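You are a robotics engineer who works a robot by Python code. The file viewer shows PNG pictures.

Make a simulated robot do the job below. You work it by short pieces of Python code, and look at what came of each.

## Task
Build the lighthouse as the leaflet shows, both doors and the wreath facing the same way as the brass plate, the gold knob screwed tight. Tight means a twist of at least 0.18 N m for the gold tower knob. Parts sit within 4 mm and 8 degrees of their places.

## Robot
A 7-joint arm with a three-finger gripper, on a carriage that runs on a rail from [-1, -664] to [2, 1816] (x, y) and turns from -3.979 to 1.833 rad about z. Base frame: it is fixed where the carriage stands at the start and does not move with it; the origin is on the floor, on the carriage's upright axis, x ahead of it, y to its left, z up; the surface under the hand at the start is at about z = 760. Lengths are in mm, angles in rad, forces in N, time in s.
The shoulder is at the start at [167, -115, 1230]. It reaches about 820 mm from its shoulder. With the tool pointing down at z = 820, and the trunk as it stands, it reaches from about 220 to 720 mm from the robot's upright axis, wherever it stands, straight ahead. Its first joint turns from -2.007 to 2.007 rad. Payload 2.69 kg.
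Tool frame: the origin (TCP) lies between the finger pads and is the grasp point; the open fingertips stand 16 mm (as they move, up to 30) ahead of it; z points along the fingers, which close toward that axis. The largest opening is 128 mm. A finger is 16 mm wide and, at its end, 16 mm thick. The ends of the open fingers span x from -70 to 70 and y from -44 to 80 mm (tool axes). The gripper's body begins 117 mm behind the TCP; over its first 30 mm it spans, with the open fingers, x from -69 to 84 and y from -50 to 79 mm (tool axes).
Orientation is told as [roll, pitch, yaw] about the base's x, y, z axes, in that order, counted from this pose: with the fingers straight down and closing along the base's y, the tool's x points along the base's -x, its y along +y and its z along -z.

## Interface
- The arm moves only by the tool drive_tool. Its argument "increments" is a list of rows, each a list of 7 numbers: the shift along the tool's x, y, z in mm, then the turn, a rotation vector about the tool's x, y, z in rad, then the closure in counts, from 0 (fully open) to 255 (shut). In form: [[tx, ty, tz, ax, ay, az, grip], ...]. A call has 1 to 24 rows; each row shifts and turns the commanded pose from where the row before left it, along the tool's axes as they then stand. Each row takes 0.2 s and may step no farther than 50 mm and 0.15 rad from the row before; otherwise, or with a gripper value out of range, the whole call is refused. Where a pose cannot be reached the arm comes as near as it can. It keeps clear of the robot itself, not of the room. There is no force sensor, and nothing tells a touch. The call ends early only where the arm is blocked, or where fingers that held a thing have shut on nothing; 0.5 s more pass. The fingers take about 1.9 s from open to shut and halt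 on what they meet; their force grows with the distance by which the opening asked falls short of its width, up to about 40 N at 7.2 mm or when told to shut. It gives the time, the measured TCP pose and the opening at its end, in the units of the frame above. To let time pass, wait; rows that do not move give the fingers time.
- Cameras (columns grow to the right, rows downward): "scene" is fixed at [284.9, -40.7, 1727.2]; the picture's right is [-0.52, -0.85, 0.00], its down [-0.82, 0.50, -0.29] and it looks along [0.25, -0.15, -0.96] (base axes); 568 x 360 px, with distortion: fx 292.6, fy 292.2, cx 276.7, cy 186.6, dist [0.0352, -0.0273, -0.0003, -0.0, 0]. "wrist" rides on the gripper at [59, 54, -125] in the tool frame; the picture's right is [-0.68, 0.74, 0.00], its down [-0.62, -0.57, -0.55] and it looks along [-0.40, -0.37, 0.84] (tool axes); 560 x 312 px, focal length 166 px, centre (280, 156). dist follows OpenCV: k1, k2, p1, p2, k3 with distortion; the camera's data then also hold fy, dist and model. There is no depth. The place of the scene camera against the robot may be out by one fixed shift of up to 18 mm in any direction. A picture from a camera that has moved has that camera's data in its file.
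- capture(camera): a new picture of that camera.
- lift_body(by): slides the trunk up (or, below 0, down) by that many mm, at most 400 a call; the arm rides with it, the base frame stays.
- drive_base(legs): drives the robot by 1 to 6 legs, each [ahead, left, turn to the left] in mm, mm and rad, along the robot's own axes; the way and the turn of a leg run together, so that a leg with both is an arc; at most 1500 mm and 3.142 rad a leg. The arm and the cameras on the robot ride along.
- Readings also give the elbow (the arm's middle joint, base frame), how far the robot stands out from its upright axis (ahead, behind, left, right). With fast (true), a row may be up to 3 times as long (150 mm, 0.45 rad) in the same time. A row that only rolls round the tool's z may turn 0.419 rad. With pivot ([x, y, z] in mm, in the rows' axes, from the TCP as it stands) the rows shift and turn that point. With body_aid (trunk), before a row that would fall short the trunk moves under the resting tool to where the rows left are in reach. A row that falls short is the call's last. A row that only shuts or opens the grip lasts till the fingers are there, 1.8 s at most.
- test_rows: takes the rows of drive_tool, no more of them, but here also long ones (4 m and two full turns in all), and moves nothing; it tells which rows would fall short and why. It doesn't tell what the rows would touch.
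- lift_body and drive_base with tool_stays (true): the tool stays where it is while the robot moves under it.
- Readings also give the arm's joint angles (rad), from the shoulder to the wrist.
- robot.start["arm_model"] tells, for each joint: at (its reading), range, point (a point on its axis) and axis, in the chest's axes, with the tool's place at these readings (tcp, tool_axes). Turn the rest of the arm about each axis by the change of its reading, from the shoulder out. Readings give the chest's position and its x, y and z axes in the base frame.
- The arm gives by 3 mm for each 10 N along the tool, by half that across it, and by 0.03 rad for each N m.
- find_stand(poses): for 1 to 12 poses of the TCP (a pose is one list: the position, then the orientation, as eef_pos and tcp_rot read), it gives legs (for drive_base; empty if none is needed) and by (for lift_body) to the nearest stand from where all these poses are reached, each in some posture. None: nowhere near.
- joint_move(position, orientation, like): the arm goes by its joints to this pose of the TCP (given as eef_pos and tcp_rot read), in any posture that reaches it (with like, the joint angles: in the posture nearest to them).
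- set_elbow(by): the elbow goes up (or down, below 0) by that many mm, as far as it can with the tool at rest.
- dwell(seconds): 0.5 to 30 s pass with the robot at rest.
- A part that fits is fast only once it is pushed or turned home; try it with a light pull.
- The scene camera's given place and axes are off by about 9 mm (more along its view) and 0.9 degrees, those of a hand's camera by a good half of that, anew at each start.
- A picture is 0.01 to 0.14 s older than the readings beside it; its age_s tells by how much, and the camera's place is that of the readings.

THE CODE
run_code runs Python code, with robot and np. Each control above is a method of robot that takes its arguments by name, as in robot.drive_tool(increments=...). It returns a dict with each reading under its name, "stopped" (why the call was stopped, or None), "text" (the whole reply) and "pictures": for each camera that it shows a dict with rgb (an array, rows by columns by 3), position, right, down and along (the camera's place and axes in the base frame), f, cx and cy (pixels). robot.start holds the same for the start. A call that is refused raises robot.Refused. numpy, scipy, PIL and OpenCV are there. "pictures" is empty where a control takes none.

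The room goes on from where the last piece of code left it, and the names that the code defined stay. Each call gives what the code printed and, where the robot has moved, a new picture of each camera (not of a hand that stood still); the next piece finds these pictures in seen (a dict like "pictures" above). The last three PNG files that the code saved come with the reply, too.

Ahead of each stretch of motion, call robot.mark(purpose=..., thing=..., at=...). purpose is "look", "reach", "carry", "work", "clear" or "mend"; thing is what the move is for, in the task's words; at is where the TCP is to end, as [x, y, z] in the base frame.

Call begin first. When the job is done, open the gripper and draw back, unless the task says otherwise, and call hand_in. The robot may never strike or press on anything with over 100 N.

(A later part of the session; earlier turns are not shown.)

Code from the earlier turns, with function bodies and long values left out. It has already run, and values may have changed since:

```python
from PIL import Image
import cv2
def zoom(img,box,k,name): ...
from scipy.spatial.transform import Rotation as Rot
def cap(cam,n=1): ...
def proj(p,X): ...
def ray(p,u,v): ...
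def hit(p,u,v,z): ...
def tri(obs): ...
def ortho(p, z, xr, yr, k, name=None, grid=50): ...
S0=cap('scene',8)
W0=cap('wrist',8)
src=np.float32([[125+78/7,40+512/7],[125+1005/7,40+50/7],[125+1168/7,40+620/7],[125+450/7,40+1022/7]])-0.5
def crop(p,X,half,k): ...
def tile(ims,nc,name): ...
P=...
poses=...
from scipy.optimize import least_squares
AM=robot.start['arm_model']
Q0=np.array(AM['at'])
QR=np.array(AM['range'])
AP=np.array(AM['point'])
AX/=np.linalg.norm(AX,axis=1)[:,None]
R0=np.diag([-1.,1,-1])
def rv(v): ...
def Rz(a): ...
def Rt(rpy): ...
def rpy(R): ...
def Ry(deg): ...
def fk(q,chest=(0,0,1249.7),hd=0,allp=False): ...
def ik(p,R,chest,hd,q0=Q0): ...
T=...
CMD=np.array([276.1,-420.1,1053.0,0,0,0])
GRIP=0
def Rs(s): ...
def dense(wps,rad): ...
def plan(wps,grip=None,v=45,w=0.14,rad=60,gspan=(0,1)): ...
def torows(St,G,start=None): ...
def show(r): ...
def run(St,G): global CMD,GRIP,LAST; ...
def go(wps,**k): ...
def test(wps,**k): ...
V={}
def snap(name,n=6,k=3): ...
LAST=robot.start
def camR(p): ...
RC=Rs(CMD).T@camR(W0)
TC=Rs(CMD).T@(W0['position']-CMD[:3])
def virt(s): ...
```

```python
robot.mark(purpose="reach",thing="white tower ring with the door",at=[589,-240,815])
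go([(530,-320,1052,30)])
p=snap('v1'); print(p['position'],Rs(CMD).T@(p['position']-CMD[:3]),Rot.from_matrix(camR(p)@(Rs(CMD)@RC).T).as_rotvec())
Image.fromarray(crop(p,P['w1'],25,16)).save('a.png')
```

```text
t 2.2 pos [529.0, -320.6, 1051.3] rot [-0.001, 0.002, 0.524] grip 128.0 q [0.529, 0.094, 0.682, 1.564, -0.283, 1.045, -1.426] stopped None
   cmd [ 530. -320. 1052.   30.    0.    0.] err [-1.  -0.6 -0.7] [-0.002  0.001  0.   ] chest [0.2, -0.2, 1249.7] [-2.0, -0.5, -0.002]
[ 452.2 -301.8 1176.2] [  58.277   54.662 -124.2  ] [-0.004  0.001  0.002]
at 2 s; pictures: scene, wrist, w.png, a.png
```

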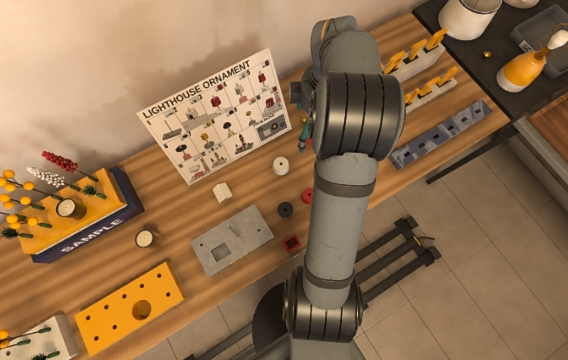

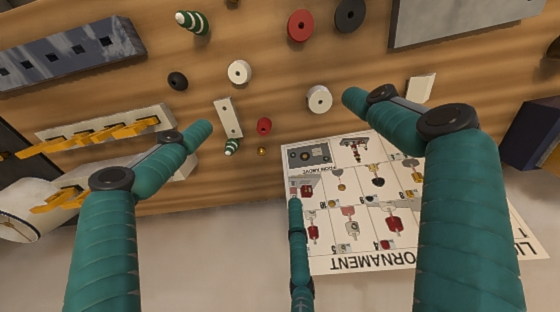

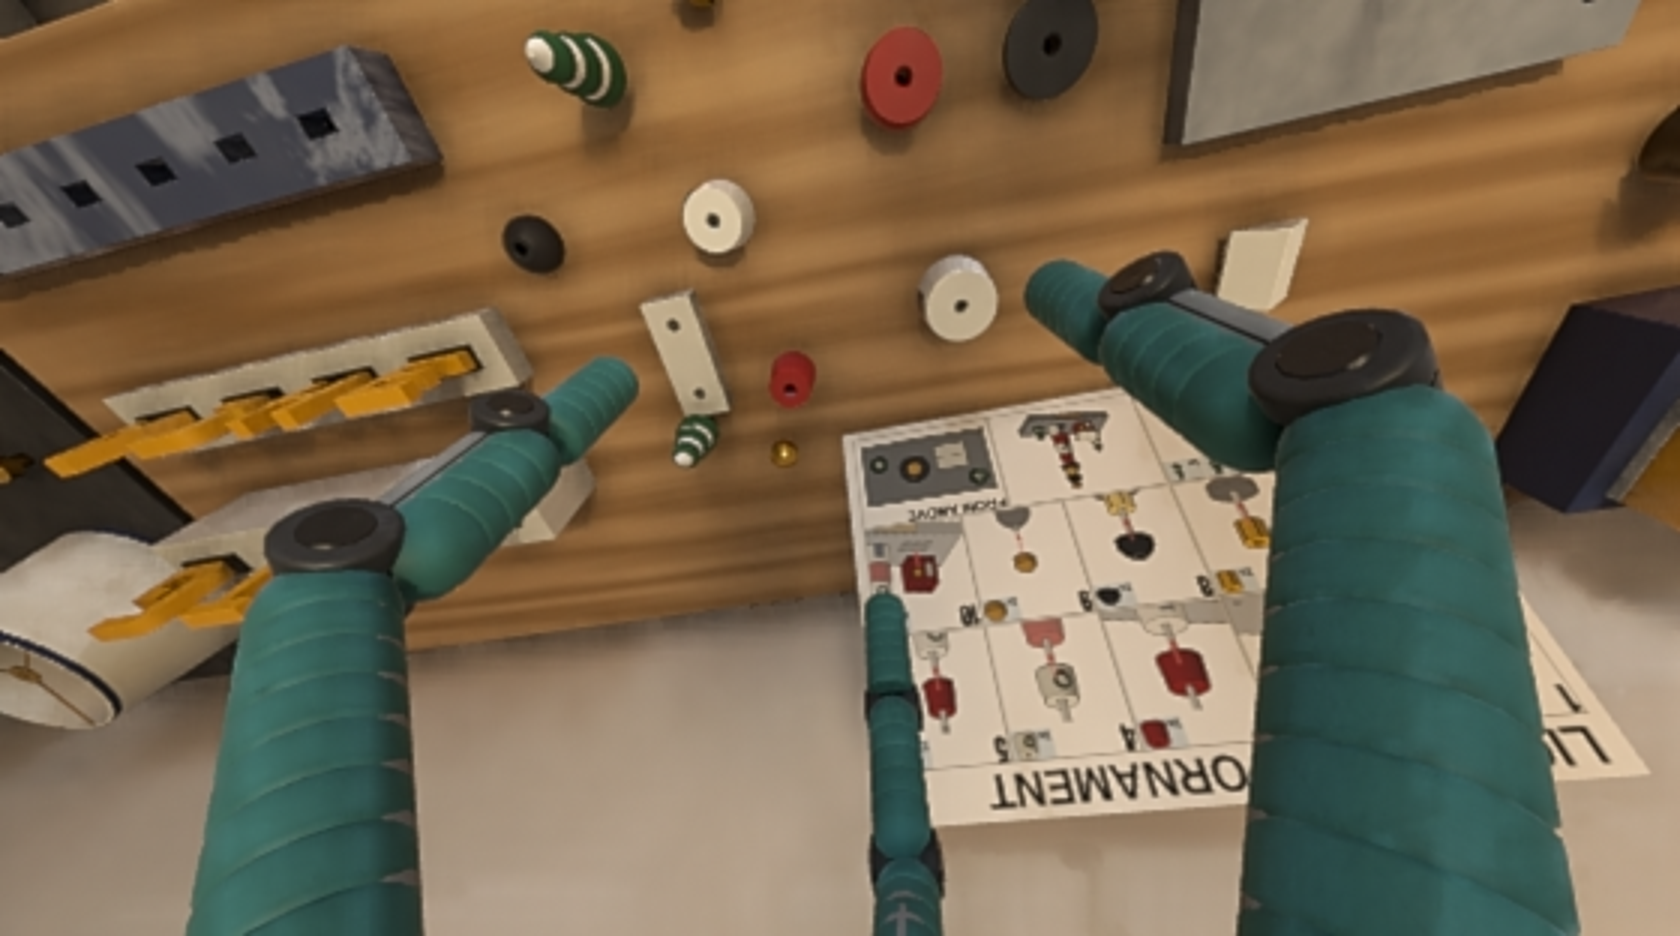

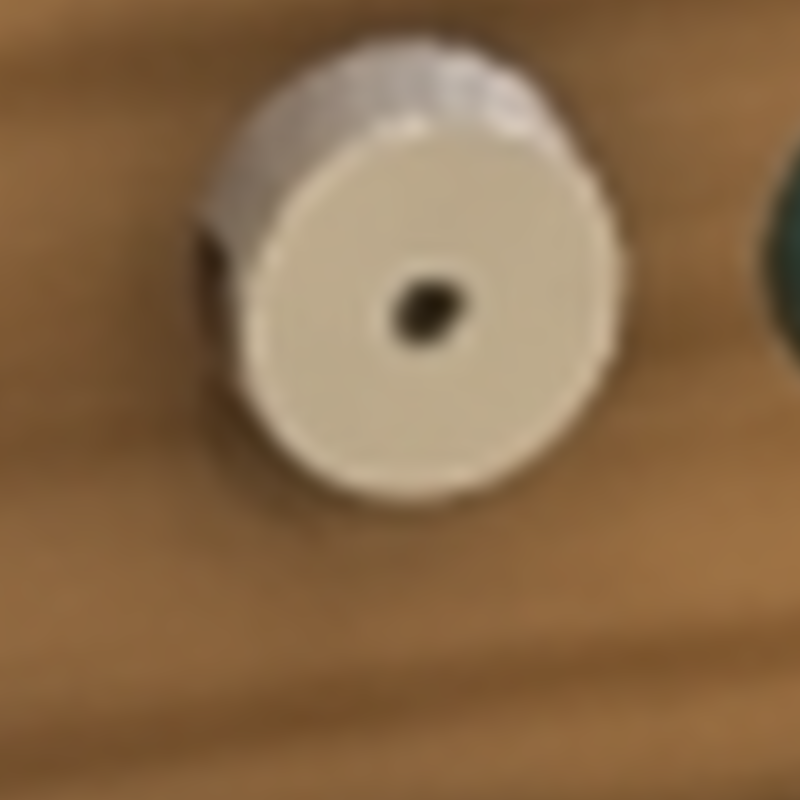

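```python
robot.mark(purpose="reach",thing="white tower ring with the door",at=[589,-240,815])
LAST=robot.drive_base(legs=[[0,-230,0]],tool_stays=True); print(LAST['text']); show(LAST)
p=snap('v2',k=0); print(p['position'],Rs(CMD).T@(p['position']-CMD[:3]),Rot.from_matrix(camR(p)@(Rs(CMD)@RC).T).as_rotvec())
LAST=robot.lift_body(by=-140); CMD[2]-=140; print(LAST['text']); show(LAST)
p=snap('v3'); print(p['position'],Rs(CMD).T@(p['position']-CMD[:3]),Rot.from_matrix(camR(p)@(Rs(CMD)@RC).T).as_rotvec())
for k,p in V.items():
    r=p['read']; a,b=fk(r['joint angles'],r['chest position'],np.arctan2(r['chest axes'][0][1],r['chest axes'][0][0]))
    Rc=camR(p)@RC.T
    print(k,'fk',a,rpy(b),'read',r['eef_pos'],r['tcp_rot'],'cam',p['position']-Rc@[59,54,-125],rpy(Rc))
```

```text
clock: 7.3
eef_pos: [530.3, -319.4, 1051.7]
tcp_rot: [-0.004, 0.0, 0.523]
grip_width: 128.0
joint angles: [0.168, 0.03, 0.431, 2.056, -0.201, 0.757, -0.915]
elbow: [363.5, -285.3, 1496.4]
trunk travel left (down, up): [-867.0, 123.0]
robot x, y, heading: [-0.1, -227.5, -0.004]
stands out: [619.0, 218.0, 2255.0, 646.0]
chest position: [-0.5, -229.0, 1249.8]
chest axes: [[1.0, -0.0015, 0.0], [0.0015, 1.0, -0.0002], [0.0, 0.0002, 1.0]]
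t 7.3 pos [530.3, -319.4, 1051.7] rot [-0.004, 0.0, 0.523] grip 128.0 q [0.168, 0.03, 0.431, 2.056, -0.201, 0.757, -0.915] stopped None
   cmd [ 530. -320. 1052.   30.    0.    0.] err [ 0.3  0.6 -0.3] [-0.003 -0.002 -0.001] chest [-0.5, -229.0, 1249.8] [-0.1, -227.5, -0.004]
[ 452.4 -300.1 1176. ] [  57.254   56.034 -124.   ] [-0.004  0.    -0.002]
clock: 9.6
eef_pos: [530.9, -319.5, 912.6]
tcp_rot: [-0.002, 0.0, 0.523]
grip_width: 128.0
joint angles: [0.164, 0.037, 0.431, 2.056, -0.201, 0.759, -0.918]
elbow: [367.2, -284.5, 1356.6]
trunk travel left (down, up): [-727.0, 263.0]
robot x, y, heading: [-0.1, -227.5, -0.004]
stands out: [619.0, 218.0, 2255.0, 646.0]
chest position: [-0.2, -228.7, 1110.3]
chest axes: [[1.0, -0.0015, 0.0], [0.0015, 1.0, 0.0001], [0.0, -0.0001, 1.0]]
t 9.6 pos [530.9, -319.5, 912.6] rot [-0.002, 0.0, 0.523] grip 128.0 q [0.164, 0.037, 0.431, 2.056, -0.201, 0.759, -0.918] stopped None
   cmd [ 530. -320.  912.   30.    0.    0.] err [0.9 0.5 0.6] [-0.002 -0.001 -0.001] chest [-0.2, -228.7, 1110.3] [-0.1, -227.5, -0.004]
[ 451.5 -301.9 1037.1] [  58.933   54.925 -125.1  ] [-0.003 -0.    -0.   ]
v0 fk [ 277.295 -420.195 1052.888] [-0.001 -0.001  0.001] read [275.2, -419.1, 1052.0] [0.0, 0.0, 0.001] cam [ 276.406 -419.802 1051.313] [ 0.  0. -0.]
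v1 fk [ 530.588 -320.622 1052.23 ] [-0.002  0.001  0.524] read [529.0, -320.6, 1051.3] [-0.001, 0.002, 0.524] cam [ 530.221 -319.41  1051.198] [-0.003  0.003  0.526]
v2 fk [ 530.222 -320.223 1052.561] [-0.004 -0.001  0.523] read [530.3, -319.4, 1051.7] [-0.004, 0.0, 0.523] cam [ 530.438 -318.047 1051.056] [-0.004  0.002  0.522]
v3 fk [ 529.984 -320.064  913.06 ] [-0.003  0.001  0.522] read [530.9, -319.5, 912.6] [-0.002, 0.0, 0.523] cam [ 529.612 -319.565  912.171] [-0.003  0.001  0.523]
at 10 s; pictures: scene, wrist, w.png
```

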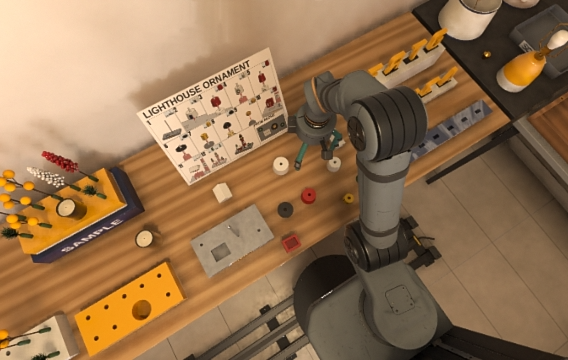

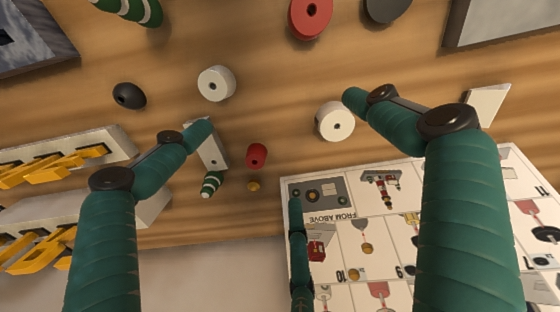

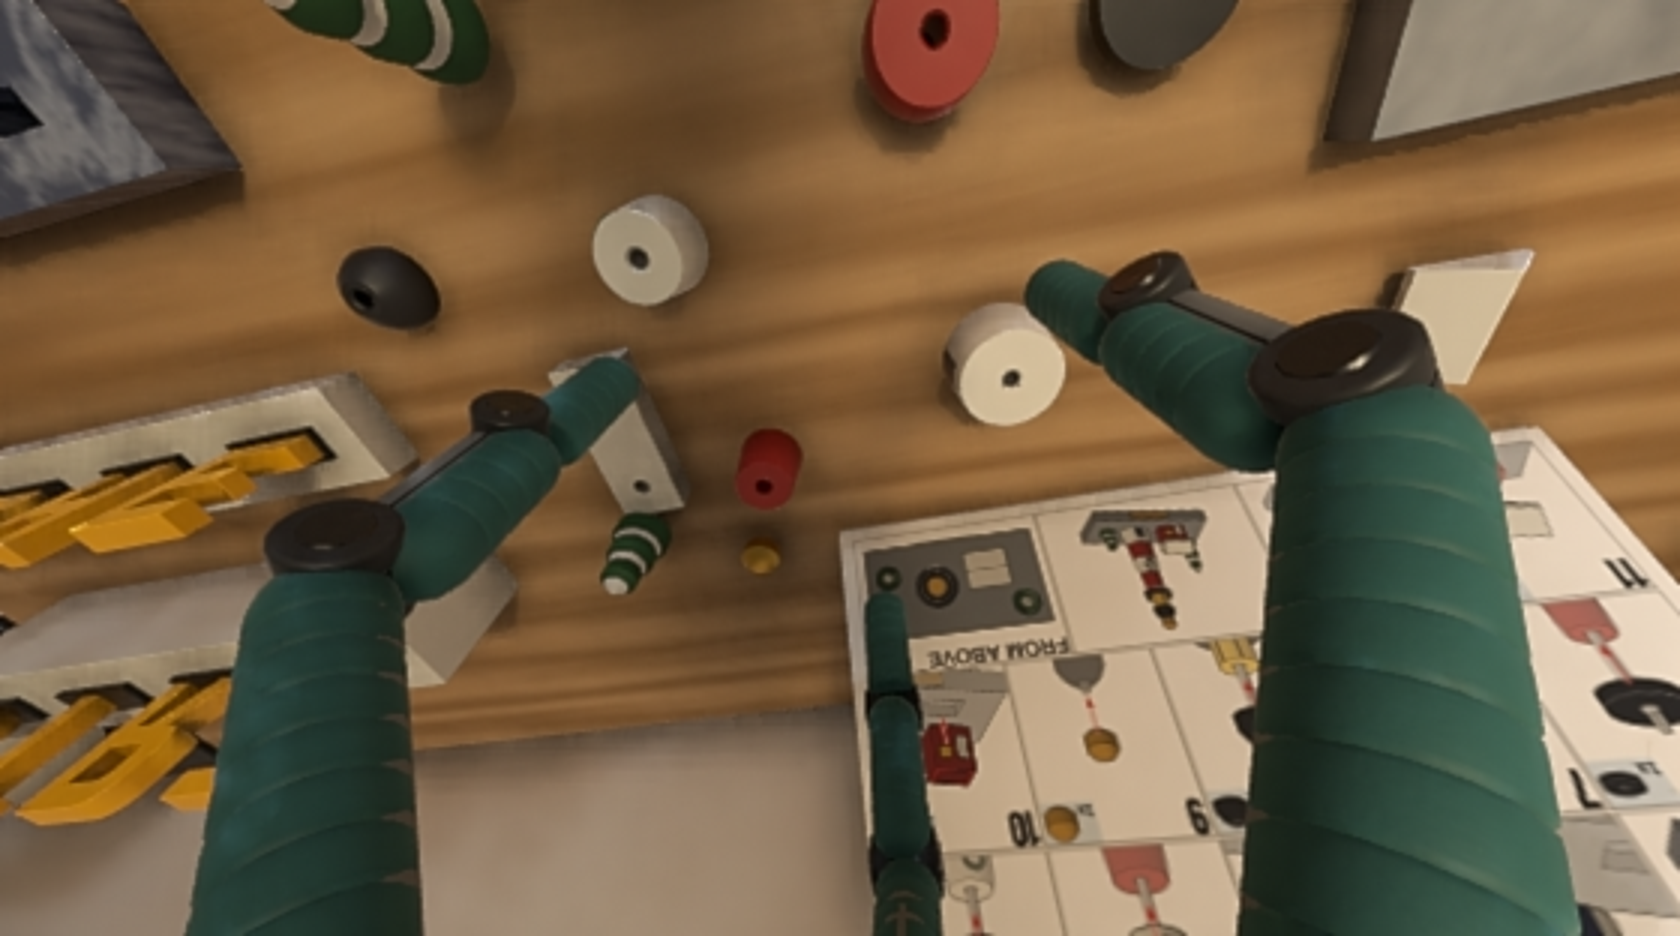

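```python
from scipy import ndimage as ndi
def blob(p,u,v,r=4,dark=True):
    g=p['rgb'].astype(float); 
    for it in range(3):
        k=6; M=np.array([[k,0,-(u-r*1.6)*k],[0,k,-(v-r*1.6)*k]],float); n=int(r*3.2*k)+1
        c=cv2.warpAffine(g.sum(2),M,(n,n),flags=cv2.INTER_CUBIC,borderMode=cv2.BORDER_REPLICATE)
        if not dark: c=-c
        yy,xx=np.mgrid[:n,:n]/k-r*1.6; rr=np.hypot(xx,yy)
        bg=np.median(c[(rr>r*1.1)&(rr<r*1.5)]); lo=c[rr<r].min()
        w=np.clip((bg-c)/(bg-lo)*4-1.0,0,1)*(rr<r*1.25)
        u+=(w*xx).sum()/w.sum(); v+=(w*yy).sum()/w.sum()
    return (u,v)
OBS={}
def ob(view,name,u,v,r=0,k=3,sig=None,dark=True):
    p=S0 if view=='S' else V[view]
    if k: u=u/k-.5; v=v/k-.5
    if r: u,v=blob(p,u,v,r,dark)
    OBS[(view,name)]=(u,v,sig or (0.2 if r else 0.5))
def sob(name,u,v,r=0): ob('S',name,180+u/6-.5,95+v/6-.5,r,k=0)
for n,u,v in [('lant',1015,618),('w2',929,404),('r2',777,243),('w1',606,413),('r1',777,598),('disc',632,686),('h1',473,811),('h2',128,899),('bl1',946,274),('bl2',889,197)]: sob(n,u,v,2.2)
for n,u,v in [('cFR',445,655),('cNR',565,853),('cFL',63,878),('cNL',176,1095),('lfR',671,202),('lfL',56,546),('rod',288,785),('rod0',350,846)]: sob(n,u,v)
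for n,u,v,r in [('lant',953,306,3),('w2',1014,444,2.5),('r2',1105,522,2.5),('disc',1260,190,4),('h1',1465,23,4.5),('bl1',992,515,2.5),('bl2',1024,549,2.5),('cFR',1430,188,0),('lfR',1150,526,0)]: ob('v0',n,u,v,r)
for vw in('v1','v2'):
    for n,u,v,r in [('w1',961,306,3.5),('w2',713,220,3.5),('r2',790,389,3),('r1',903,76,5),('disc',1052,44,5),('bl1',673,325,3),('bl2',699,393,3)]: ob(vw,n,u,v,r)
for n,u,v,r in [('cFR',1183,143,0),('lfR',843,436,0),('cFL',1622,42,0)]: ob('v1',n,u,v,r)
for n,u,v,r in [('w1',1011,378,4.5),('w2',638,258,5),('r2',764,486,4),('r1',935,30,8),('bl2',642,486,3.5),('cFR',1373,139,0),('lfR',839,532,0),('lfL',1536,428,0)]: ob('v3',n,u,v,r)
TCN=np.array([59,54,-125.])
def prior(p):
    r=p['read']; a,b=fk(r['joint angles'],r['chest position'],np.arctan2(r['chest axes'][0][1],r['chest axes'][0][0]))
    Rc=Rot.from_matrix(camR(p)@RC.T).as_matrix()
    pos=(a+np.array(r['eef_pos'])+p['position']-Rc@TCN)/3
    return pos,Rot.from_matrix([b,Rt(r['tcp_rot']),Rc]).mean().as_matrix()
RC=Rot.from_matrix(RC).as_matrix()
CAL=np.zeros(6); SCAL=np.zeros(6); LM={}; DV={}
def mkcam(pos,R,cal):
    Rc=R@RC@rv(cal[3:6]); return dict(position=pos+R@(TCN+cal[:3]),right=Rc[:,0],down=Rc[:,1],along=Rc[:,2],f=166.5,cx=279.5,cy=155.5)
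def pose(vw,d=None):
    p=V[vw]
    if 'prior' not in p: p['prior']=prior(p)
    d=DV.get(vw,np.zeros(6)) if d is None else d
    return p['prior'][0]+d[:3],rv(d[3:])@p['prior'][1]
def cam(vw,cal=None,d=None):
    if vw=='S':
        c=SCAL if cal is None else cal; R=camR(S0)@rv(c[3:]); q=dict(S0); q.update(position=S0['position']+c[:3],right=R[:,0],down=R[:,1],along=R[:,2]); return q
    q=mkcam(*pose(vw,d),CAL if cal is None else cal); q['rgb']=V[vw]['rgb']; return q
EXTRA=[]   # functions (lm,cal,dv)->residuals
def ba(verbose=True,showlm=None):
    global CAL,SCAL,COV
    names=sorted({n for _,n in OBS if sum(1 for _,m in OBS if m==n)>=2 or n in LM})
    views=sorted({v for v,n in OBS if v!='S' and n in names})
    for n in names:
        if n not in LM: LM[n]=tri([(cam(v),o[0],o[1]) for (v,m),o in OBS.items() if m==n])[0]
    x0=np.r_[CAL,SCAL,np.concatenate([DV.get(v,np.zeros(6)) for v in views]),np.concatenate([LM[n] for n in names])]
    by={v:[(names.index(n),o) for (w,n),o in OBS.items() if w==v and n in names] for v in views+['S']}
    by={v:(np.array([i for i,_ in l]),np.array([o for _,o in l])) for v,l in by.items()}
    o=12+6*len(views)
    def f(x,det=False):
        L=x[o:].reshape(-1,3); res=[x[:3]/3.5,x[3:6]/0.007,x[6:9]/10,x[9:12]/0.012]; dd={}; dv={}
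        for i,v in enumerate(views+['S']):
            if v=='S': c=cam('S',x[6:12])
            else:
                d=x[12+6*i:18+6*i]; dv[v]=d; c=cam(v,x[:6],d); res+=[d[:3]/0.35,d[3:]/0.0008]
            I,O=by[v]; e=proj(c,L[I])-O[:,:2]; dd[v]=e; res.append((e/O[:,2:3]).ravel())
        lm=dict(zip(names,L))
        for fn in EXTRA: res.append(np.atleast_1d(fn(lm,x[:6],dv)))
        return dd if det else np.concatenate(res)
    s=least_squares(f,x0,x_scale='jac',loss='soft_l1',f_scale=2,max_nfev=25); x=s.x
    sd=np.sqrt(np.diag(np.linalg.pinv(s.jac.T@s.jac,rcond=1e-14)))
    CAL=x[:6].copy(); SCAL=x[6:12].copy()
    for i,v in enumerate(views): DV[v]=x[12+6*i:18+6*i].copy()
    for i,n in enumerate(names):
        LM[n]=x[o+3*i:o+3*i+3].copy()
        if verbose and (showlm is None or n in showlm) and not n.startswith('_'): print(n,LM[n].round(2),sd[o+3*i:o+3*i+3].round(2))
    print('CAL',CAL[:3],CAL[3:]*1000,'sd',sd[:3],sd[3:6]*1000,'SCAL',SCAL,'cost',s.cost,len(s.fun)-len(x))
    for v,e in f(x,True).items():
        I,O=by[v]; bad=[(names[i],q.round(1)) for i,q,oo in zip(I,e,O) if np.abs(q).max()>2.5*oo[2]]
        if bad: print(v,'rms',np.sqrt((e**2).mean()).round(2),bad)
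ba()
for n in('h1','h2','cNR','cNL','cFL','cFR','rod0'): print(n,hit(cam('S'),*OBS[('S',n)][:2],LM['cFR'][2]))
```

```text
bl1 [ 536.53 -463.26  785.36] [3.51 2.91 3.99]
bl2 [ 596.02 -463.43  785.56] [3.59 3.1  3.91]
cFL [494.44 139.4  794.52] [1.73 3.04 4.65]
cFR [493.61 -93.51 788.72] [1.82 2.21 4.02]
disc [ 424.73 -173.24  780.22] [1.95 1.81 3.93]
h1 [410.37 -62.28 789.98] [1.59 1.76 4.11]
lant [ 344.46 -373.75  790.56] [2.9  2.21 4.42]
lfL [671.4   61.17 770.6 ] [2.5  3.51 4.29]
lfR [ 668.24 -354.8   770.26] [3.96 3.21 4.9 ]
r1 [ 422.5  -265.02  799.03] [2.34 2.02 4.05]
r2 [ 600.29 -383.59  802.1 ] [3.22 2.9  3.89]
w1 [ 564.22 -242.83  799.14] [2.52 2.48 3.99]
w2 [ 471.58 -402.62  800.78] [3.08 2.53 3.82]
CAL [0.55  0.156 1.19 ] [ 13.385 -11.311 -12.774] sd [2.662 2.171 3.453] [3.124 3.763 4.979] SCAL [-11.566   0.909  11.181  -0.012   0.007   0.003] cost 12.448460658316035 55
h1 [410.659 -62.375 788.716]
h2 [467.329 116.295 788.716]
cNR [366.155 -92.967 788.716]
cNL [366.786 141.57  788.716]
cFL [495.878 140.5   788.716]
cFR [493.674 -93.623 788.716]
rod0 [430.11    2.958 788.716]
at 10 s; pictures: none, as the robot has not moved
```

```python
def G(w): return int(round(255*(1-w/128)))
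robot.mark(purpose="reach",thing="white tower ring with the door",at=[564,-243,812])
go([(564,-243,872,135)],grip=G(84))
p=snap('v4')
S1=cap('scene',6); Image.fromarray(crop(S1,(564,-243,950),50,10)).save('a.png')
```

```text
t 13.0 pos [564.6, -242.2, 873.4] rot [-0.001, 0.003, 2.357] grip 83.4 q [0.269, -0.353, 0.611, 1.93, -0.183, 0.696, -2.45] stopped None
   cmd [ 564. -243.  872.  135.    0.    0.] err [0.6 0.8 1.4] [-0.001 -0.003  0.001] chest [-0.5, -228.9, 1110.3] [-0.1, -227.5, -0.004]
at 13 s; pictures: scene, wrist, w.png, a.png
```

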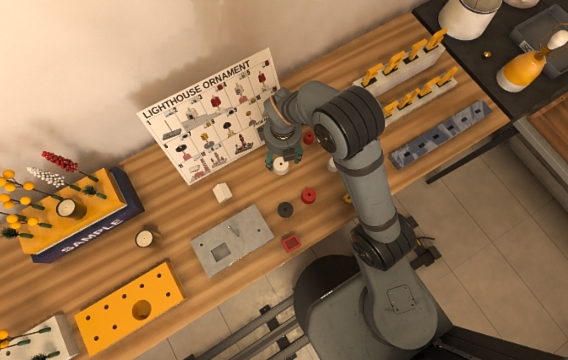

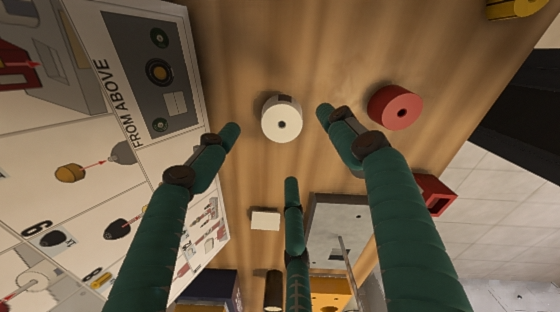

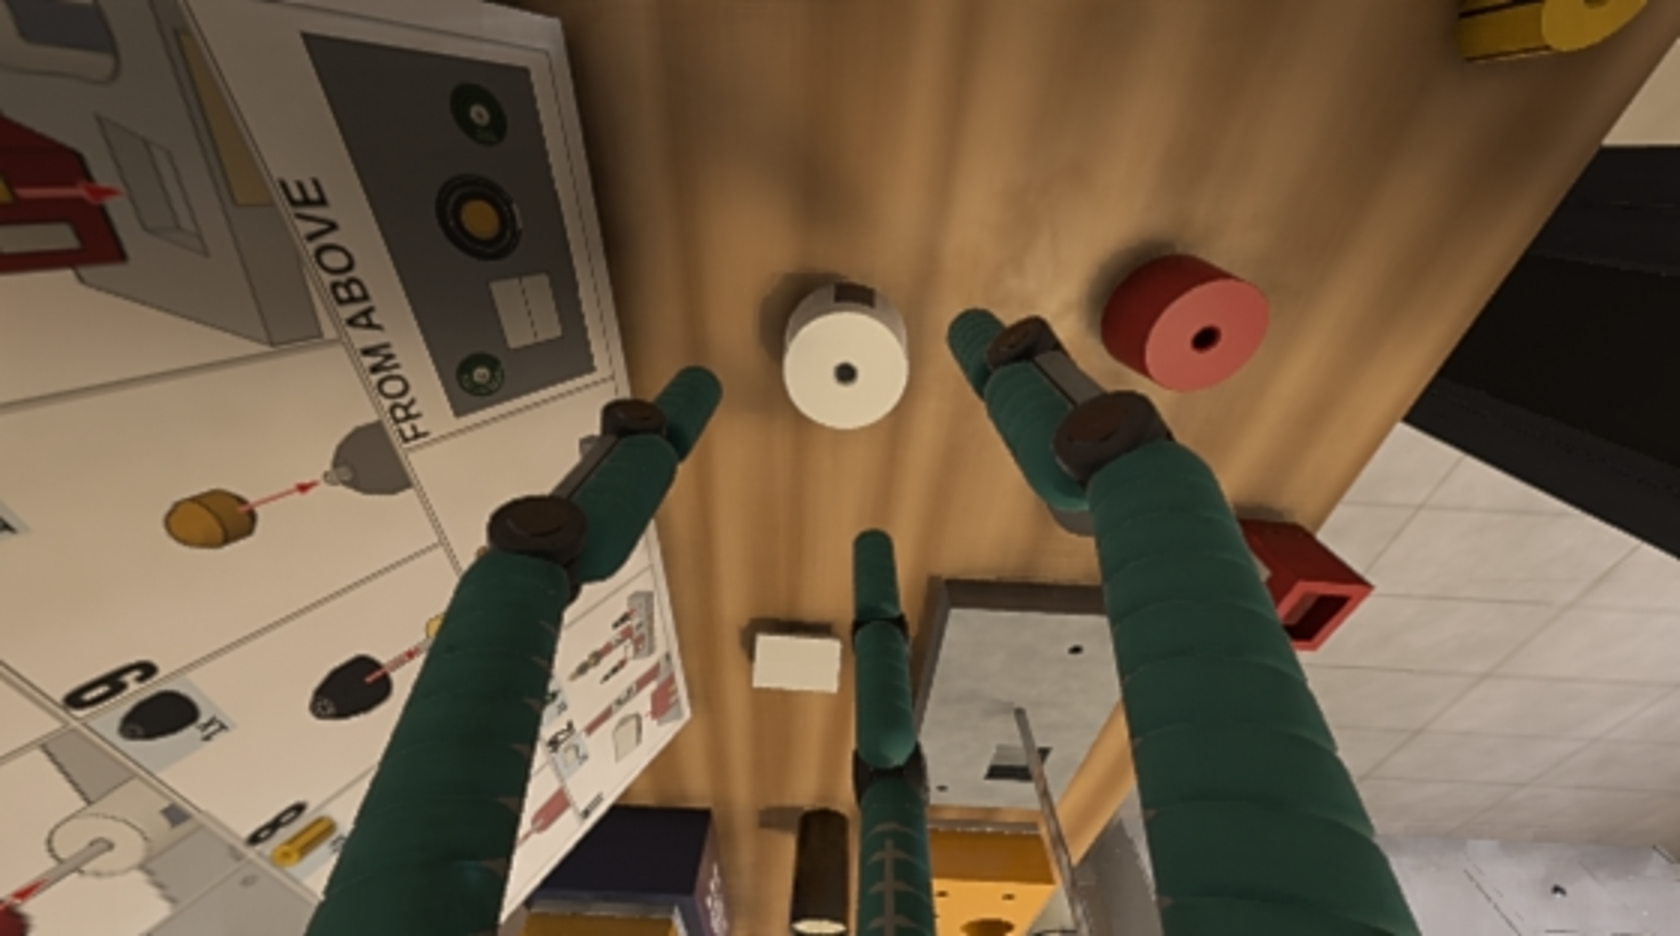

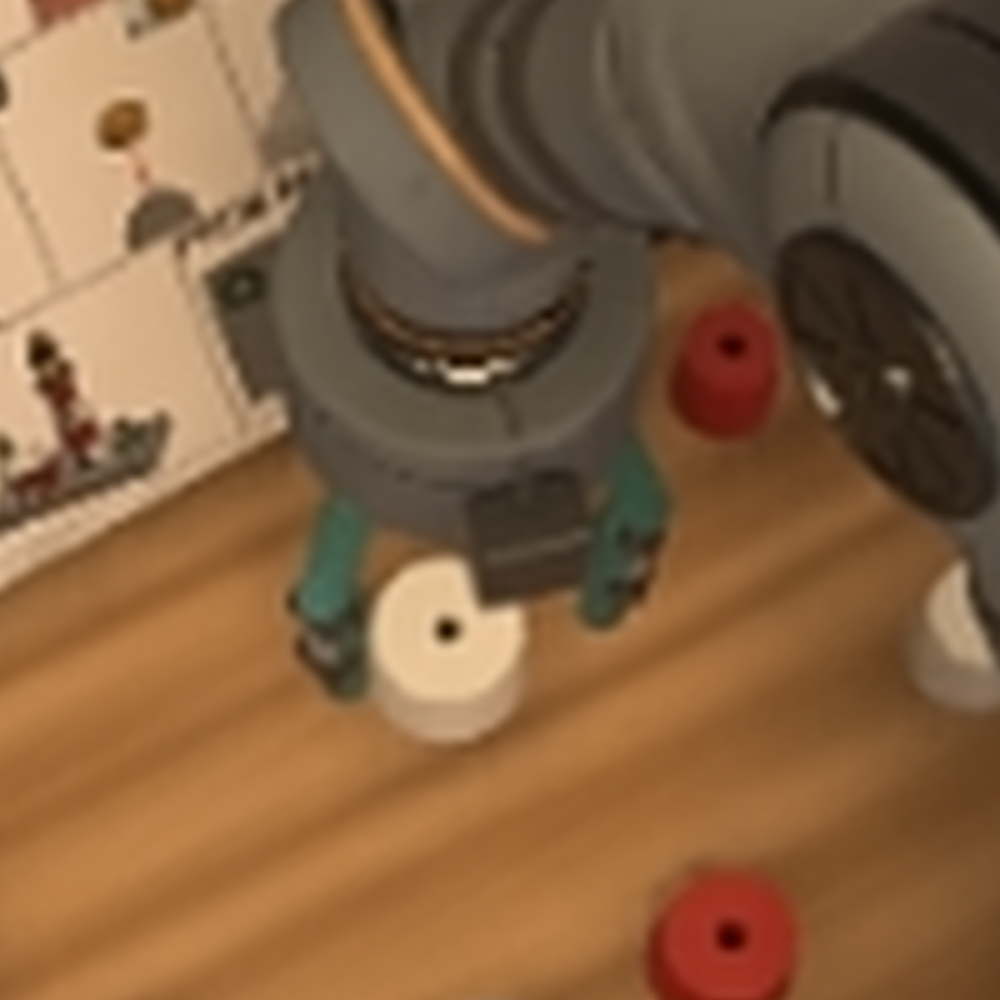

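```python
for n,u,v,r in [('w1',846,373,5),('r1',1206,339,6.5),('h1',1076,650,3),('h2',942,789,2.2),('cFR',948,606,0),('lfR',560,18,0),('lfL',692,719,0),('rod0',1019,710,0)]: ob('v4',n,u,v,r)
for n,a,b,c in [('pA',(301,31),None,(870,506)),('pB',(530,68),(864,550),(860,447)),('pC',(597,371),(1032,528),(986,428)),('pD',(455,417),(1055,623),(1000,488))]:
    ob('v4',n,*a); ob('v1',n,*c)
    if b: ob('v3',n,*b)
ba()
def edges(img,uv,nr,span=2.5):
    # subpixel strongest colour edge along the normals
    t=np.arange(-span,span+.01,0.1); Pn=uv[:,None]+t[None,:,None]*nr[:,None]
    c=np.stack([ndi.map_coordinates(img[...,j].astype(float),[Pn[...,1],Pn[...,0]],order=3,mode='nearest') for j in range(3)],-1)
    g=np.linalg.norm(ndi.gaussian_filter1d(c,4,axis=1,order=1,mode='nearest'),axis=2)*10
    i=g.argmax(1); ok=(i>3)&(i<len(t)-4)&(uv[:,0]>2)&(uv[:,0]<img.shape[1]-3)&(uv[:,1]>2)&(uv[:,1]<img.shape[0]-3)
    return uv+t[i][:,None]*nr, g.max(1)*ok
def rays(c,uv):
    d=c['along']+((uv[:,:1]-c['cx'])*c['right']+(uv[:,1:]-c['cy'])*c['down'])/c['f']; return d/np.linalg.norm(d,axis=1)[:,None]
def hits(c,uv,z):
    d=rays(c,np.asarray(uv,float)); return c['position']+d*((z-c['position'][2])/d[:,2:3])
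def circ(C,r,a=None):
    a=np.radians(np.arange(0,360,4) if a is None else a); return np.array(C,float)+r*np.stack([np.cos(a),np.sin(a),0*a],1)
def fitcirc(c,C,r,a=None,span=2.5,thr=8,fixc=False,fixr=False):
    C=np.array(C,float)
    for it in range(3):
        uv=proj(c,circ(C,r,a)); aa=(np.arange(0,360,4) if a is None else np.array(a))
        tg=proj(c,circ(C,r,aa+1))-uv; nr=np.stack([tg[:,1],-tg[:,0]],1); nr/=np.linalg.norm(nr,axis=1)[:,None]
        e,g=edges(c['rgb'],uv,nr,span if it==0 else min(span,1.8)); X=hits(c,e[g>thr],C[2])
        s=least_squares(lambda x:np.r_[np.hypot(X[:,0]-x[0],X[:,1]-x[1])-x[2],(x[:2]-C[:2])*(1e3*fixc),(x[2]-r)*1e3*fixr],[C[0],C[1],r],loss='cauchy',f_scale=0.2)
        C[:2]=s.x[:2]; r=s.x[2]
    return C,round(r,2),len(X),np.median(np.abs(s.fun)).round(2)
def over(c,ctr,half,k,curves=(),gain=1):
    u,v=proj(c,ctr) if len(ctr)==3 else ctr
    im=crop(c,(u,v),half,k); im=np.ascontiguousarray((255*(im/255.)**(1/gain)).astype(np.uint8))
    for X in curves:
        for q in (proj(c,np.atleast_2d(X))-[u-half,v-half])*k: cv2.circle(im,(int(round(q[0])),int(round(q[1]))),1,(0,255,255),-1)
    global OV; OV=(u-half,v-half,k)
    return im
def sv(im,n='a.png'): Image.fromarray(im).save(n)
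for vw in('v1','v3','v4'): print(vw,fitcirc(cam(vw),LM['w1'],26),fitcirc(cam(vw),LM['w1'],4.5,span=1.5))
c=cam('v4'); C,r,_,_=fitcirc(c,LM['w1'],26)
print(fitcirc(c,LM['r1'],23),fitcirc(c,LM['r1'],4.5))
tile([over(c,C-[0,0,10],35,11,[circ(C,r),circ([C[0],C[1],760],28.5)]),over(c,LM['r1']-[0,0,15],35,11,[circ(LM['r1'],23),circ([*LM['r1'][:2],760],26)])],2,'a.png')
def toolcam(vw):
    q=mkcam(np.zeros(3),np.eye(3),CAL); q['rgb']=V[vw]['rgb']; return q
ims=[]
for vw,w,zt in(('v1',128,16),('v4',83.4,27)):
    t=toolcam(vw)
    for a in(90,-30,210):
        e=np.array([np.cos(np.radians(a)),np.sin(np.radians(a)),0]); Cc=e*(w/2+8)+[0,0,zt-8]
        d=Cc-t['position']; d/=np.linalg.norm(d); a1=np.cross(d,[0,0,1]); a1/=np.linalg.norm(a1); a2=np.cross(d,a1)
        th=np.linspace(0,6.28,40)[:,None]
        ims.append(over(t,Cc,22,11,[Cc+8*(a1*np.cos(th)+a2*np.sin(th))]+[Cc+s*8*a1-np.arange(0,30,2)[:,None]*[0,0,1] for s in(1,-1)]))
tile(ims,3,'b.png')
```

```text
bl1 [ 537.95 -463.54  784.86] [0.84 0.75 3.75]
bl2 [ 597.53 -463.63  785.05] [0.93 0.83 3.71]
cFL [494.87 139.09 794.67] [1.23 2.38 4.22]
cFR [494.79 -92.51 787.14] [0.65 1.03 3.71]
disc [ 425.58 -173.33  779.89] [0.45 0.5  3.6 ]
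h1 [410.64 -62.81 790.3 ] [0.64 0.66 3.55]
h2 [466.99 115.57 790.79] [1.07 1.49 3.67]
lant [ 345.63 -374.22  789.81] [0.91 0.6  4.15]
lfL [671.04  60.24 771.96] [1.49 2.18 3.97]
lfR [ 671.09 -355.24  768.41] [1.61 0.85 4.52]
pA [ 697.54 -338.59  846.3 ] [12.44  1.8  15.02]
pB [ 679.92 -340.04  779.48] [2.48 0.85 5.5 ]
pC [ 680.29 -229.28  781.17] [2.34 1.49 5.12]
pD [ 708.83 -231.44  834.44] [2.54 1.45 4.43]
r1 [ 423.58 -265.24  799.85] [0.45 0.36 3.58]
r2 [ 601.69 -383.65  801.62] [0.86 0.61 3.71]
rod0 [430.61   2.77 790.57] [1.23 1.72 3.84]
w1 [ 565.28 -242.67  799.21] [0.43 0.42 3.66]
w2 [ 472.81 -402.89  800.33] [0.59 0.51 3.61]
CAL [-0.365 -0.501  1.113] [ 13.574 -10.62  -13.934] sd [0.684 0.573 3.43 ] [1.701 2.013 2.202] SCAL [-11.995   1.444  10.254  -0.01    0.007   0.001] cost 22.83036806745745 79
v1 (array([ 565.365, -242.791,  799.207]), np.float64(26.12), 90, np.float64(0.23)) (array([ 565.155, -243.306,  799.207]), np.float64(4.23), 90, np.float64(0.16))
v3 (array([ 565.808, -242.57 ,  799.207]), np.float64(25.84), 89, np.float64(0.14)) (array([ 565.176, -242.985,  799.207]), np.float64(4.29), 90, np.float64(0.01))
v4 (array([ 565.57 , -242.169,  799.207]), np.float64(25.78), 90, np.float64(0.13)) (array([ 565.369, -242.486,  799.207]), np.float64(4.64), 90, np.float64(0.13))
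(array([ 423.851, -265.059,  799.852]), np.float64(22.51), 90, np.float64(0.14)) (array([ 423.379, -265.044,  799.852]), np.float64(5.18), 90, np.float64(0.12))
at 13 s; pictures: a.png, b.png
```

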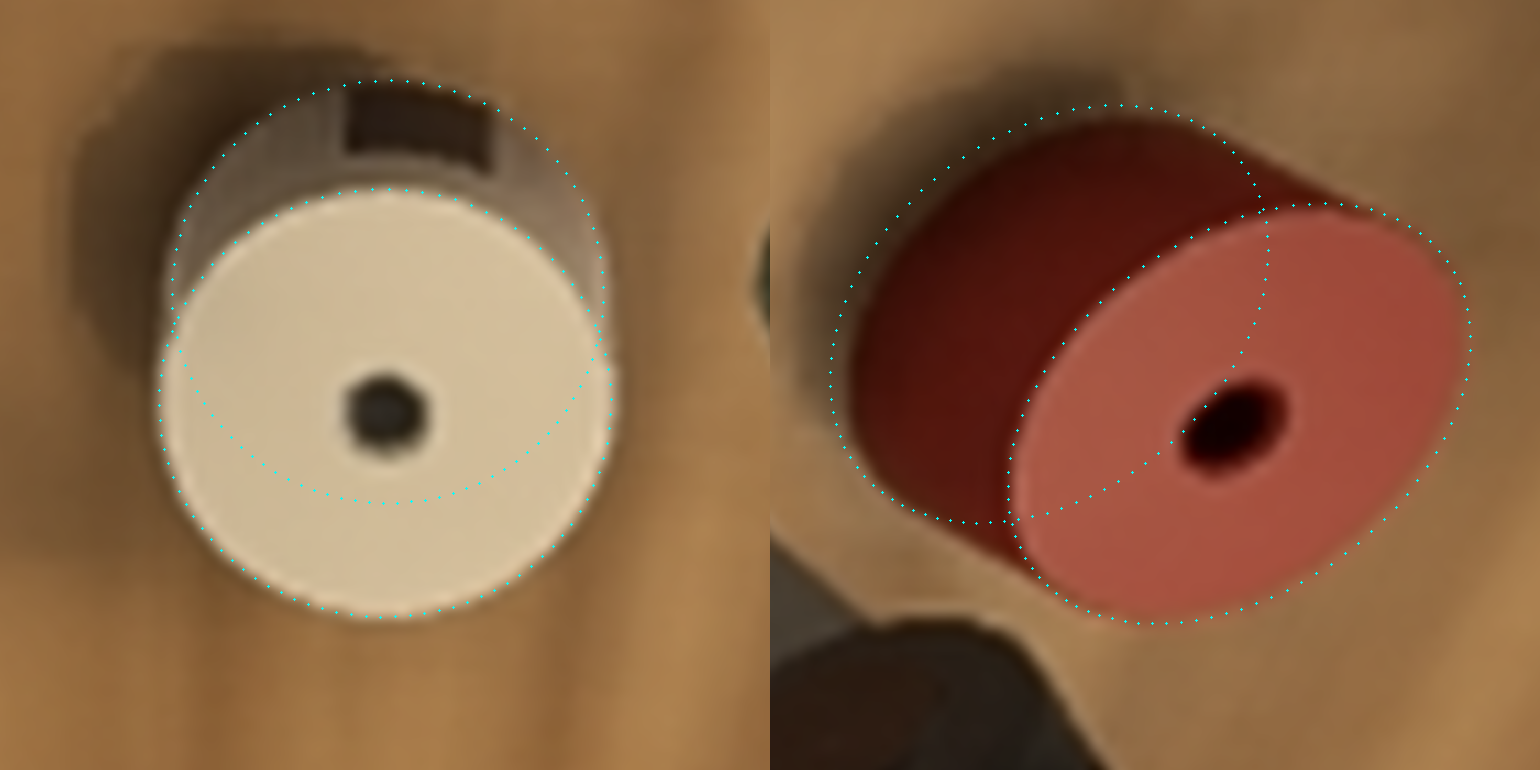

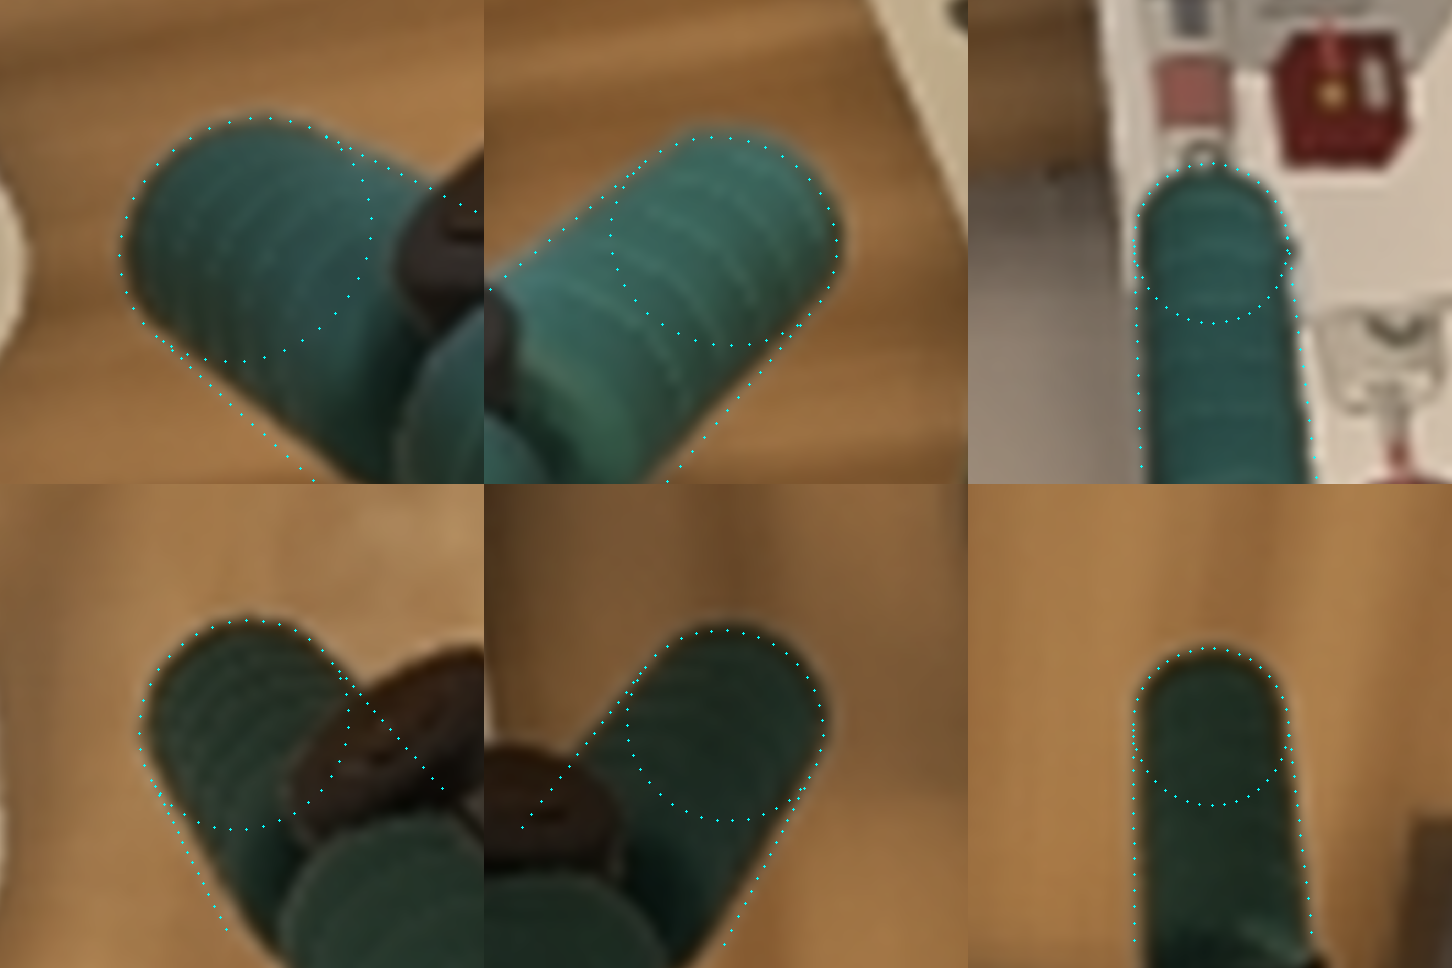

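```python
def tipfit(vw,w,zt):
    t=toolcam(vw); out=[]
    for a in(90,-30,210):
        e=np.array([np.cos(np.radians(a)),np.sin(np.radians(a)),0]); C0=e*(w/2+8)+[0,0,zt-8]; Cc=C0.copy()
        for it in range(2):
            d=Cc-t['position']; L=np.linalg.norm(d); d/=L; a1=np.cross(d,[0,0,1]); a1/=np.linalg.norm(a1); a2=np.cross(d,a1); a2*=np.sign(a2[2])
            th=np.linspace(0,np.pi,30)[:,None]; n=a1*np.cos(th)+a2*np.sin(th)
            uv=proj(t,Cc+8*n); nr=proj(t,Cc+9*n)-uv; nr/=np.linalg.norm(nr,axis=1)[:,None]
            E,g=edges(t['rgb'],uv,nr,2); D=rays(t,E[g>5]); X=D*L; xy=np.stack([X@a1,X@a2],1)
            s=least_squares(lambda x:np.hypot(*(xy-x[:2]).T)-x[2],[0,0,8],loss='cauchy',f_scale=0.2); Cc=Cc+a1*s.x[0]+a2*s.x[1]
        out.append((C0,proj(t,Cc),s.x[2]))
    return out
TIP=[tipfit(v,128,16) for v in('v0','v1','v3')]
for T_ in TIP: print([(o[1].round(2),round(o[2],2)) for o in T_])
TIPX=np.array([o[0] for o in TIP[0]]); TIPUV=np.median([[o[1] for o in T_] for T_ in TIP],0)
EXTRA[:]=[lambda lm,cal,dv:((proj(mkcam(np.zeros(3),np.eye(3),cal),TIPX)-TIPUV)/0.4).ravel(),
          lambda lm,cal,dv:[(lm[k][2]-lm['h1'][2])/0.2 for k in('h2','rod0','cFR','cFL')]]
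for k in [k for k in OBS if k[1] in('pA','pD','lfR','lfL')]: del OBS[k]
ba(); print(EXTRA[0](LM,CAL,DV)*0.4)
def botfit(name,views,r0,z0=765,half=80):
    C=LM[name]; obs=[]
    for vw in views:
        c=cam(vw); az=np.degrees(np.arctan2(*(c['position']-C)[1::-1])); a=az+np.arange(-half,half+1,4.)
        uv=proj(c,circ([C[0],C[1],z0],r0,a)); nr=proj(c,circ([C[0],C[1],z0],r0+1,a))-uv; nr/=np.linalg.norm(nr,axis=1)[:,None]
        e,g=edges(c['rgb'],uv,nr,2.2); obs.append((c,e[g>5]))
    s=least_squares(lambda x:np.concatenate([np.hypot(*(hits(c,e,x[0])-C)[:,:2].T)-x[1] for c,e in obs]),[z0,r0],loss='cauchy',f_scale=0.3); return s.x
print('r1',botfit('r1',['v4'],25.5),'w1',botfit('w1',['v4'],28.5),botfit('w1',['v1'],28.5),'w2',botfit('w2',['v3','v0','v1'],22.5),'r2',botfit('r2',['v3','v0','v1'],19))
# table height from its texture
for z in range(756,776,2):
    A=[ortho(cam(v),z,(460,540),(-350,-290),1,grid=0).astype(float).sum(2) for v in('v1','v3','v4')]
    A=[ndi.gaussian_filter(np.log(a),1.5)-ndi.gaussian_filter(np.log(a),8) for a in A]
    print(z,np.corrcoef([a.ravel() for a in A])[2,:2])
def onring(c,u,v,C,rt,rb,h):
    d=rays(c,np.array([[u,v]]))[0]; t=np.arange(50,600,0.02); X=c['position']+t[:,None]*d
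    ins=(np.hypot(*(X-C)[:,:2].T)<rt+(rb-rt)*(C[2]-X[:,2])/h)&(X[:,2]<C[2]); x=X[ins.argmax()]
    return np.degrees(np.arctan2(x[1]-C[1],x[0]-C[0]))%360,x[2]
c=cam('v4'); C,r,_,_=fitcirc(c,LM['w1'],26); print(C,r)
def unwrap(c,C,rt,rb,h,a0,name=None,half=60,k=8):
    a=np.radians(np.arange(a0-half,a0+half,1/k)); z=np.arange(-3,h+3,0.45/k*rt/25)[:,None]; rr=rt+(rb-rt)*z/h
    X=np.stack([C[0]+rr*np.cos(a),C[1]+rr*np.sin(a),C[2]-z+0*a],-1); uv=proj(c,X).astype(np.float32)
    im=cv2.remap(c['rgb'],uv[...,0],uv[...,1],cv2.INTER_CUBIC)
    for q in range(int(np.ceil((a0-half)/10))*10,int(a0+half),10):
        x=int((q-a0+half)*k); cv2.line(im,(x,0),(x,25),(255,0,0),1); cv2.putText(im,str(q),(x-14,40),0,0.5,(255,0,0),1)
    if name: sv(im,name)
    return im
unwrap(c,C,26,29,34,270,'a.png')
sv(over(c,(345,270),45,11,[LM['rod0']+np.arange(0,200,5)[:,None]*[0,0,1]+[s,0,0] for s in(-4,4)]),'b.png')
```

```text
[(array([352.22,  97.17]), np.float64(8.03)), (array([202.75, 127.69]), np.float64(7.69)), (array([294.18, 203.71]), np.float64(7.89))]
[(array([351.83,  97.24]), np.float64(7.8)), (array([202.66, 127.93]), np.float64(7.76)), (array([294.49, 203.9 ]), np.float64(7.96))]
[(array([351.88,  97.21]), np.float64(7.8)), (array([202.81, 127.62]), np.float64(7.74)), (array([294.2 , 202.86]), np.float64(7.49))]
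bl1 [ 538.31 -463.78  785.43] [0.72 0.74 1.54]
bl2 [ 597.89 -463.75  785.73] [0.83 0.8  1.46]
cFL [494.53 143.69 790.46] [1.13 1.47 0.95]
cFR [494.19 -94.43 790.34] [0.61 0.74 0.94]
disc [ 425.4  -173.47  780.14] [0.44 0.5  1.13]
h1 [410.22 -62.68 790.43] [0.58 0.67 0.92]
h2 [466.16 117.24 790.45] [0.93 1.26 0.94]
lant [ 345.18 -374.58  791.87] [0.84 0.57 2.49]
pB [ 680.43 -340.04  779.78] [2.57 0.75 4.39]
pC [ 680.55 -229.12  781.57] [2.34 1.47 3.8 ]
r1 [ 423.54 -265.52  800.23] [0.41 0.33 0.96]
r2 [ 601.99 -383.75  802.18] [0.8  0.56 1.45]
rod0 [429.86   3.59 790.43] [1.12 1.42 0.94]
w1 [ 565.39 -242.68  799.58] [0.38 0.42 1.15]
w2 [ 473.01 -403.19  800.98] [0.47 0.49 1.19]
CAL [-0.273 -0.729  0.359] [ 13.414 -10.236 -15.511] sd [0.376 0.349 0.475] [1.405 1.787 1.678] SCAL [-10.82   -2.205  15.766  -0.015   0.005  -0.001] cost 24.930077752735464 75
[-0.216  0.052 -0.414  0.44   0.184 -0.459]
r1 [764.906  25.697] w1 [766.386  29.144] [764.978  28.94 ] w2 [766.181  22.619] r2 [767.736  19.027]
756 [0.763 0.74 ]
758 [0.82  0.827]
760 [0.858 0.891]
762 [0.879 0.927]
764 [0.879 0.932]
766 [0.859 0.906]
768 [0.816 0.849]
770 [0.753 0.762]
772 [0.671 0.65 ]
774 [0.572 0.519]
[ 565.689 -242.166  799.583] 25.83
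at 13 s; pictures: a.png, b.png
```

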